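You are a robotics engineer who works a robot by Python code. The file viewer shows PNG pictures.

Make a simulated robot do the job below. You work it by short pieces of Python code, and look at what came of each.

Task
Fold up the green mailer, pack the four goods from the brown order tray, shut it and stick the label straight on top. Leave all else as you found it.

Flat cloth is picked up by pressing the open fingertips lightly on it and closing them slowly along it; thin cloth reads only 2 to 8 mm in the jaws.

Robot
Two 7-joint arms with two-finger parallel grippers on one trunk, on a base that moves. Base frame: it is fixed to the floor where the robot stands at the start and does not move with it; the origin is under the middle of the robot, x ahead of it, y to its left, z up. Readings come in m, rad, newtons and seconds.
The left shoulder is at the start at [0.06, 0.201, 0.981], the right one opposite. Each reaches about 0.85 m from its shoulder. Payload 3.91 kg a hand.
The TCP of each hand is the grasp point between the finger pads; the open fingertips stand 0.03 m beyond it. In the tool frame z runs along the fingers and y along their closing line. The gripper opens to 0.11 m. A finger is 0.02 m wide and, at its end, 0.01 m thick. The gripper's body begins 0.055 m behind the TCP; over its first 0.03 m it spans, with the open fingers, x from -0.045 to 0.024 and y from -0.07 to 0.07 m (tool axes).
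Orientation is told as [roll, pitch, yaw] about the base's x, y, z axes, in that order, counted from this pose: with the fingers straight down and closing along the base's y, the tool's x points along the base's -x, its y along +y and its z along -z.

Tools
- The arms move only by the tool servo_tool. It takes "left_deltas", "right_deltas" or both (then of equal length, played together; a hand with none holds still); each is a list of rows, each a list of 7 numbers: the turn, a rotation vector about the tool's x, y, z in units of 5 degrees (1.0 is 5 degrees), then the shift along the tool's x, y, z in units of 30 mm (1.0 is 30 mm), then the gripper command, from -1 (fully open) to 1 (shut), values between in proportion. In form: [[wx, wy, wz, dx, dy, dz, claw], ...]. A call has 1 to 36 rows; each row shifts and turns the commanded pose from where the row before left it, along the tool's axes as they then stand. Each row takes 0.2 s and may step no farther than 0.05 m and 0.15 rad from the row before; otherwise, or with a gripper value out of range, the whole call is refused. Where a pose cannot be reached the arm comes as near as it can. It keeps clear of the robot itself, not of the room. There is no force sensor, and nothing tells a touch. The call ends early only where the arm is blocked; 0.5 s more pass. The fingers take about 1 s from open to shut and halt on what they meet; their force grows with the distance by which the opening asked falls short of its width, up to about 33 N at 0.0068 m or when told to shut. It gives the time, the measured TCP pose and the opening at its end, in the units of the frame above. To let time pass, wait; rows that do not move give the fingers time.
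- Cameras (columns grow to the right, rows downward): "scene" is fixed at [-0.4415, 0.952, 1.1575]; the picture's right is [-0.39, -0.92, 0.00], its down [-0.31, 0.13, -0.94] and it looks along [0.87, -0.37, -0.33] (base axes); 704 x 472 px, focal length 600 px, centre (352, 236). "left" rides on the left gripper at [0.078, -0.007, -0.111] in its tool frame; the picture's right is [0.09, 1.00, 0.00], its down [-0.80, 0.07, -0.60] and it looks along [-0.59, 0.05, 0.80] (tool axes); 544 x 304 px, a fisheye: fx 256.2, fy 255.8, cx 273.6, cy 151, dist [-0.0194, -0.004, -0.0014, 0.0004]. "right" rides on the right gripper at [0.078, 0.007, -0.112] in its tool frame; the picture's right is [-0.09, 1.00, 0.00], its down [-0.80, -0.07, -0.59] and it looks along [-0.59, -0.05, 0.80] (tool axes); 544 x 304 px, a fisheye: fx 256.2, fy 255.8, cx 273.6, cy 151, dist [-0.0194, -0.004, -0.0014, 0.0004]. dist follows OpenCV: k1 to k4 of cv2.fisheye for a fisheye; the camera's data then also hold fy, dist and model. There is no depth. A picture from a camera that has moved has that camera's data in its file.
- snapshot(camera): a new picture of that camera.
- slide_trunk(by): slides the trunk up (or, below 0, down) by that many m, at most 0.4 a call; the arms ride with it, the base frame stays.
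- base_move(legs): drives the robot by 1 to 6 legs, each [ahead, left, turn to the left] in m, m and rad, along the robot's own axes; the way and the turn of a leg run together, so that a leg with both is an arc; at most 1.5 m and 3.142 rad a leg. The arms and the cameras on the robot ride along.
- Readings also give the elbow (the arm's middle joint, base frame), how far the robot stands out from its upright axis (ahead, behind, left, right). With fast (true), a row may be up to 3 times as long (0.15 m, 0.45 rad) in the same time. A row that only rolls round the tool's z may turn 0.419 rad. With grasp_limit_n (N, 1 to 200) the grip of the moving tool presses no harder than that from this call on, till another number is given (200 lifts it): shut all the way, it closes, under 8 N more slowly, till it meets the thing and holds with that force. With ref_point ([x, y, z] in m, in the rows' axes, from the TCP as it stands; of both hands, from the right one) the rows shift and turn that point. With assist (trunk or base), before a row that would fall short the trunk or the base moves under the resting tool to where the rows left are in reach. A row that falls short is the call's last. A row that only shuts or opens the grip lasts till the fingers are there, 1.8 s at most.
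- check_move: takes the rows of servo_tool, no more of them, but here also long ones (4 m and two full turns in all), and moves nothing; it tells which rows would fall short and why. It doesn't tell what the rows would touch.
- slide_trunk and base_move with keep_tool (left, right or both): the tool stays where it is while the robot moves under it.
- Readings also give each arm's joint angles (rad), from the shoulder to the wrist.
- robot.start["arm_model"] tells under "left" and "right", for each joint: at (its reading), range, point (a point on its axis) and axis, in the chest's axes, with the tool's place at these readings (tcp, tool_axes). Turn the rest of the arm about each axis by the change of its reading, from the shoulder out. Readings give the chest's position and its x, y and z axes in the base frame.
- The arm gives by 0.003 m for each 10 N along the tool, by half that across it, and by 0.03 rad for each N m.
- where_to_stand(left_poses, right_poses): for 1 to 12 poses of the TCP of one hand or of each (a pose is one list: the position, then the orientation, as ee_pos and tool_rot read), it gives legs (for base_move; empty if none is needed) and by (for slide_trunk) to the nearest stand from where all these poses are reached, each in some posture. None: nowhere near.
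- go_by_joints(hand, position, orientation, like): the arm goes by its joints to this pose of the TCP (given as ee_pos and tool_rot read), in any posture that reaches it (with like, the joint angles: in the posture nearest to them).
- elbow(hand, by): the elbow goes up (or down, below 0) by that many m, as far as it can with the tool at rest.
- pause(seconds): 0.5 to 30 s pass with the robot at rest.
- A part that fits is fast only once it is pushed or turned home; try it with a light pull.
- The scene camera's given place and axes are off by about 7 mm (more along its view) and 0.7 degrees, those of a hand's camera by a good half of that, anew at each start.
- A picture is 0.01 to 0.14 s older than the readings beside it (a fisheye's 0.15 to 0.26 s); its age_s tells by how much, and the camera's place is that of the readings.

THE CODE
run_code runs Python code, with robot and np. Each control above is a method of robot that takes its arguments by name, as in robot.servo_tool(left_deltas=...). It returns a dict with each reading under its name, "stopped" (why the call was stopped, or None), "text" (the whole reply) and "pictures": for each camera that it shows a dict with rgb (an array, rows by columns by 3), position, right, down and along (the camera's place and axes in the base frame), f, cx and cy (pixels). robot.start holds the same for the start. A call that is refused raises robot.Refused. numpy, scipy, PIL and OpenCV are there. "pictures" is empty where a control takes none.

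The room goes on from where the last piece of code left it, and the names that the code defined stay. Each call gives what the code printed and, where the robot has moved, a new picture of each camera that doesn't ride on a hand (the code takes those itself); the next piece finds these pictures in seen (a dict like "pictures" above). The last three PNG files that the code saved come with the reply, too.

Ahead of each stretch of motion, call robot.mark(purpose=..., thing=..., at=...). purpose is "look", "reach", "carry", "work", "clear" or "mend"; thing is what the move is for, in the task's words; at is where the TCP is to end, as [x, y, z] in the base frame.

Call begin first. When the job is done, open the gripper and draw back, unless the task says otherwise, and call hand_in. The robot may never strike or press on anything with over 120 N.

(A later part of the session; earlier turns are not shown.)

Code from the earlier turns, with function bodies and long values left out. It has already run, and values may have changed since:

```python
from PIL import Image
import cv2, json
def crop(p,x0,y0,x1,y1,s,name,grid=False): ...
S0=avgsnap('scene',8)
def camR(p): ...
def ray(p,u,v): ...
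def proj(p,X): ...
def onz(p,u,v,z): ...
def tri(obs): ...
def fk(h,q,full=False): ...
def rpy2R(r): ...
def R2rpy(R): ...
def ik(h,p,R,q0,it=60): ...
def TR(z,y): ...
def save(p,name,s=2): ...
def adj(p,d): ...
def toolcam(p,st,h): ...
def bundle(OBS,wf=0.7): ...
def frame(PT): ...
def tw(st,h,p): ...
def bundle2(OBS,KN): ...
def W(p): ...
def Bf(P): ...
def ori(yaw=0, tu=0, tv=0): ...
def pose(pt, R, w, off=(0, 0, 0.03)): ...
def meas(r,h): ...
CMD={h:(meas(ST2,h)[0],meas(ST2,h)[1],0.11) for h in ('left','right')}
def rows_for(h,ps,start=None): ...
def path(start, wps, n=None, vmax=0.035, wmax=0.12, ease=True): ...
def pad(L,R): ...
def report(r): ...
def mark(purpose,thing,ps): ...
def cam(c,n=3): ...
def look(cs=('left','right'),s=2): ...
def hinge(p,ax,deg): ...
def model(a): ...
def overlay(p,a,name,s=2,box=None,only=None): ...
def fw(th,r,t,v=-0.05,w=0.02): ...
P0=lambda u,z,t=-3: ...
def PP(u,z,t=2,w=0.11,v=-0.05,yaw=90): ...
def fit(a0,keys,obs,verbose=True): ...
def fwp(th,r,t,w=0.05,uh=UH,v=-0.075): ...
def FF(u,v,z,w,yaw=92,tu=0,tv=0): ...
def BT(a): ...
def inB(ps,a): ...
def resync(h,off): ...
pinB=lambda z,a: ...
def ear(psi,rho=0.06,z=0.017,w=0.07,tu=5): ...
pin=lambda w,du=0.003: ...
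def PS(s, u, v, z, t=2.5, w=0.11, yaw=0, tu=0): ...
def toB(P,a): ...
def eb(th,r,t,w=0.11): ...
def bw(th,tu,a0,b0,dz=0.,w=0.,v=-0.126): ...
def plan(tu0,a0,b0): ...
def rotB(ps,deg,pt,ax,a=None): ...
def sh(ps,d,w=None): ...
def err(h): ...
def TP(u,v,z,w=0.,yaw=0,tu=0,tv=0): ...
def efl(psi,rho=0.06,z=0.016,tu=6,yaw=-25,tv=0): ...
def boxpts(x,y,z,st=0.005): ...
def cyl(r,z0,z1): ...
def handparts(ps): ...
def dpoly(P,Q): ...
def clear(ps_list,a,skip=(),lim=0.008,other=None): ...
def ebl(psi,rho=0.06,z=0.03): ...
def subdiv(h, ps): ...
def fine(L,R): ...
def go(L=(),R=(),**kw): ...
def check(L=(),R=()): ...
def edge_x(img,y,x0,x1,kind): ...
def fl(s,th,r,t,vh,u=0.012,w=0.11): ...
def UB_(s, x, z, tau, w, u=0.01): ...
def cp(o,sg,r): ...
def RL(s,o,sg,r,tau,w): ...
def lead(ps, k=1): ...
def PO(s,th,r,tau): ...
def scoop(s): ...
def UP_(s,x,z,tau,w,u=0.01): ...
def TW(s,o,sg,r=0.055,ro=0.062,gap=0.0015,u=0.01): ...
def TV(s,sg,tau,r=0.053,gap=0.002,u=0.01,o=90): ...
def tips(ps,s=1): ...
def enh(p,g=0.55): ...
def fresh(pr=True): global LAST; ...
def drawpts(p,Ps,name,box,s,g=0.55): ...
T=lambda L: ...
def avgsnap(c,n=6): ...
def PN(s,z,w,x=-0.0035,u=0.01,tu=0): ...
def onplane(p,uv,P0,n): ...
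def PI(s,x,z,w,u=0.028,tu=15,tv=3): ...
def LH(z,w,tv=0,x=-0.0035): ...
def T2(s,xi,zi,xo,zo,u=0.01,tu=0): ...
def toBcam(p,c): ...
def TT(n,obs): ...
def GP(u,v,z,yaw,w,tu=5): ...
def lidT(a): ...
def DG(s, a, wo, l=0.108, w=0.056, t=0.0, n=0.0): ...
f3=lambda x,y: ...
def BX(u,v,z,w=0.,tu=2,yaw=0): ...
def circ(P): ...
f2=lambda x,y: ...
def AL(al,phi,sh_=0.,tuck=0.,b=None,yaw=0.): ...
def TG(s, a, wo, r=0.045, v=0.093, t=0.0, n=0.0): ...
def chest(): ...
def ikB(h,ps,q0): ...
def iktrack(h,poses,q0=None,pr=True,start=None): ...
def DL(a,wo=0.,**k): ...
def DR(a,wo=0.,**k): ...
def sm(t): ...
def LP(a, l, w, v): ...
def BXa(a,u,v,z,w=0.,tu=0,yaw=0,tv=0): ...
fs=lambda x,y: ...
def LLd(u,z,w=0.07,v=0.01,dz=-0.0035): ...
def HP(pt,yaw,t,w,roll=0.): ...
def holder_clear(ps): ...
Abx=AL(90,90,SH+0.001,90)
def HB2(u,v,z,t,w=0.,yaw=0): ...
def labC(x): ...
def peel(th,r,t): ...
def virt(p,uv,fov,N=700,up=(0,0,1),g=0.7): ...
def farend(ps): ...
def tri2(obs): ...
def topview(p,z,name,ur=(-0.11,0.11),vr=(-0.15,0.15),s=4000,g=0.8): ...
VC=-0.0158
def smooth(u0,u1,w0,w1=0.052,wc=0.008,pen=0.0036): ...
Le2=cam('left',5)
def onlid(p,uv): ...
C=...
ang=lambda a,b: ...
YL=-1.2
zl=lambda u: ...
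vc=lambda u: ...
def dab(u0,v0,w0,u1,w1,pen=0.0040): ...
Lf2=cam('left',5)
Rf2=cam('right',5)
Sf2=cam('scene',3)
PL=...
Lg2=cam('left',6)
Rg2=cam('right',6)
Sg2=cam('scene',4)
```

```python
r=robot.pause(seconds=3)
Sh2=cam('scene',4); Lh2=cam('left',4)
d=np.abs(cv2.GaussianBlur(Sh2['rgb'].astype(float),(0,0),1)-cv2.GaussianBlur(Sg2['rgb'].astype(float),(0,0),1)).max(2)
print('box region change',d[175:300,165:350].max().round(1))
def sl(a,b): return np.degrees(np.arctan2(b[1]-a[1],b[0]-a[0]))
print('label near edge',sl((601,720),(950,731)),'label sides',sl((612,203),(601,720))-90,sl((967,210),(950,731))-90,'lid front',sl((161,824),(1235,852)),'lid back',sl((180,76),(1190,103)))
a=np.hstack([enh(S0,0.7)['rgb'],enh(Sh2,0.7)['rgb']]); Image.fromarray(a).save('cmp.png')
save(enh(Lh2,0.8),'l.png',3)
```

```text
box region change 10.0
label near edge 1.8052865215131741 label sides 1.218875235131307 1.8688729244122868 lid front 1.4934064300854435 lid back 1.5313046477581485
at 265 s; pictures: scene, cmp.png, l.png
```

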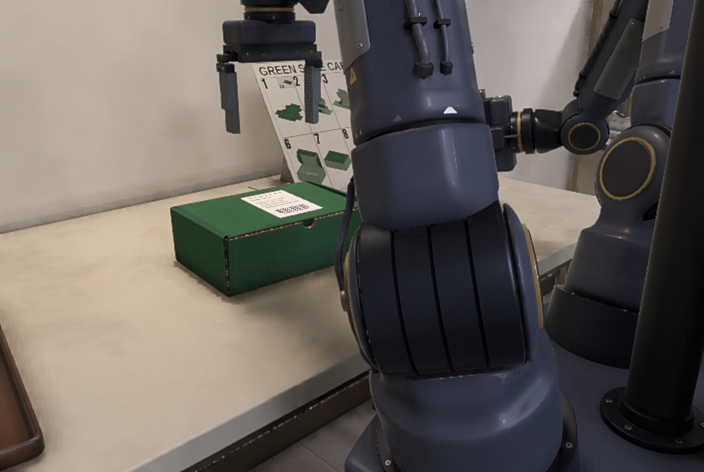

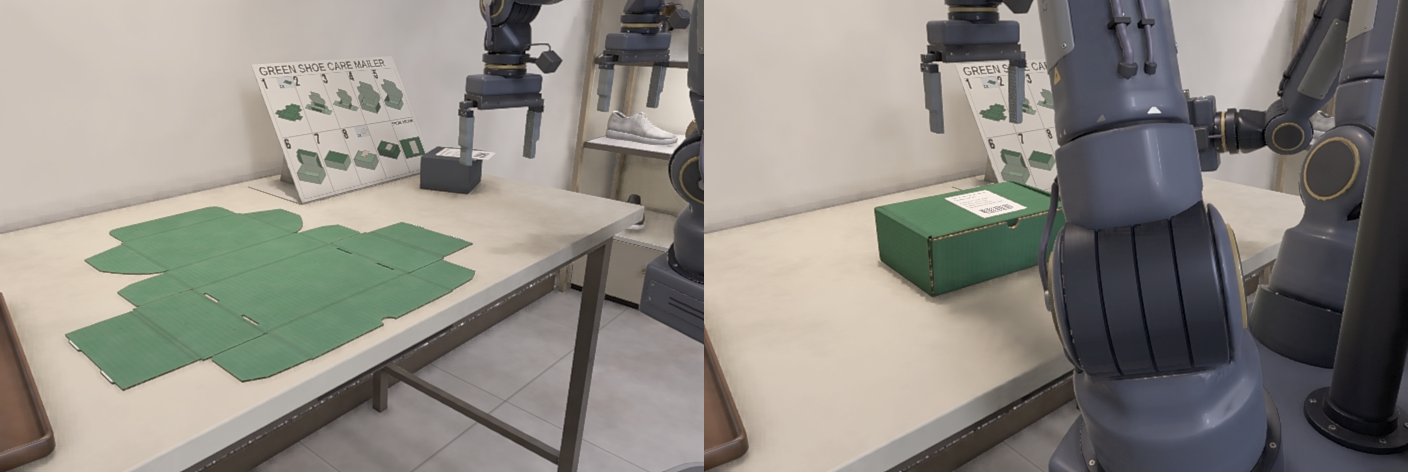

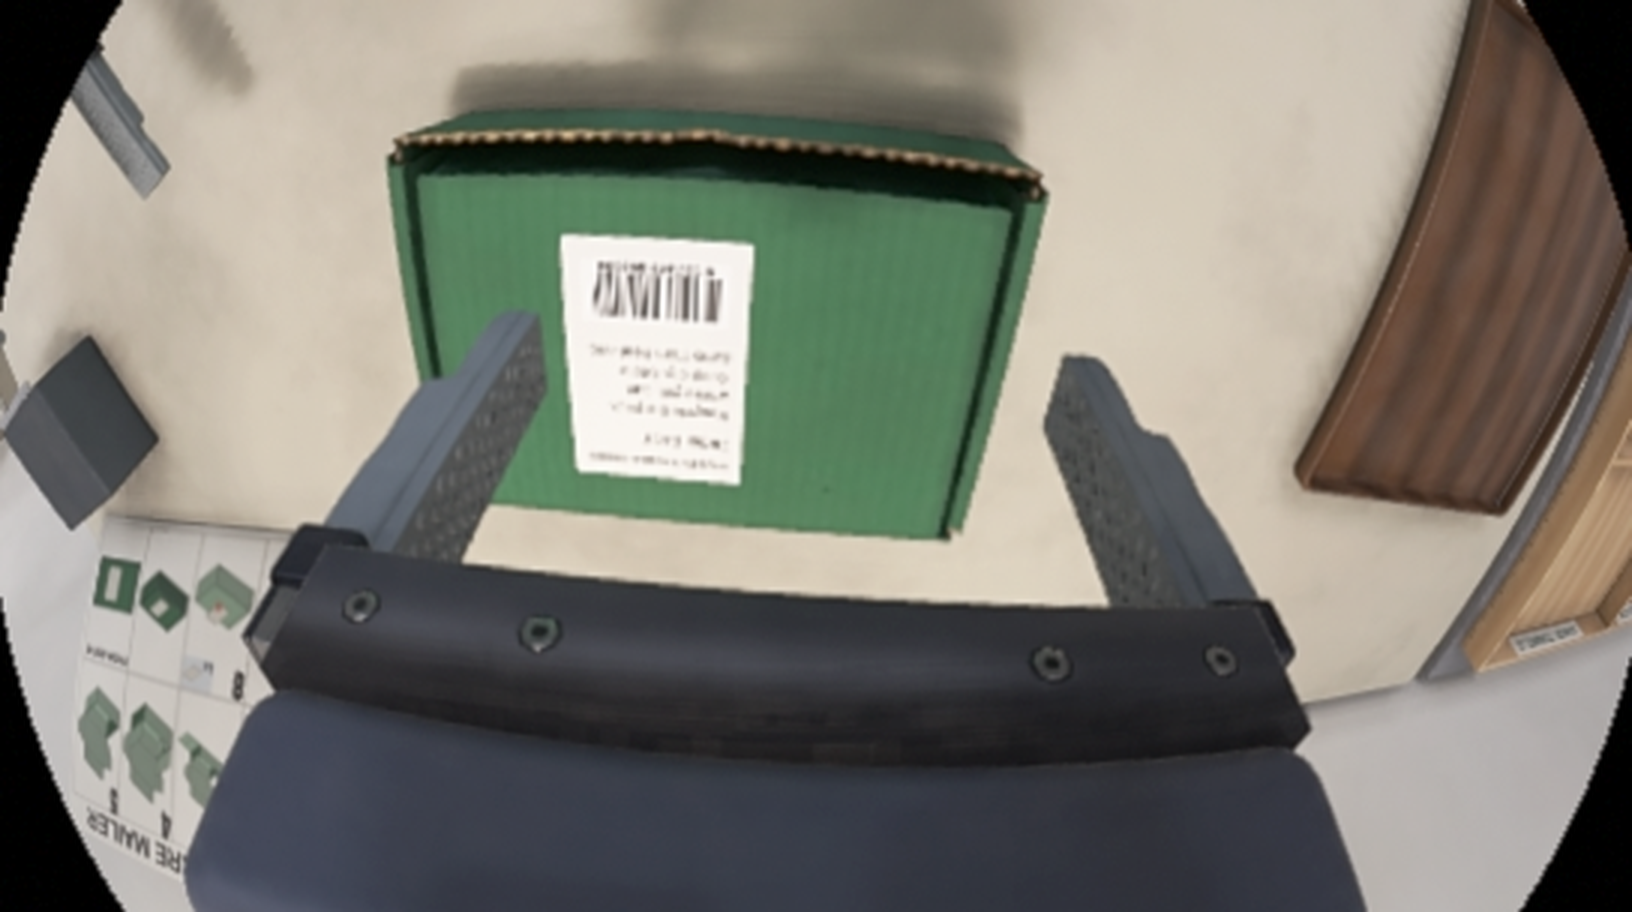

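Request:
hand_in()

```text
Handed in.
```

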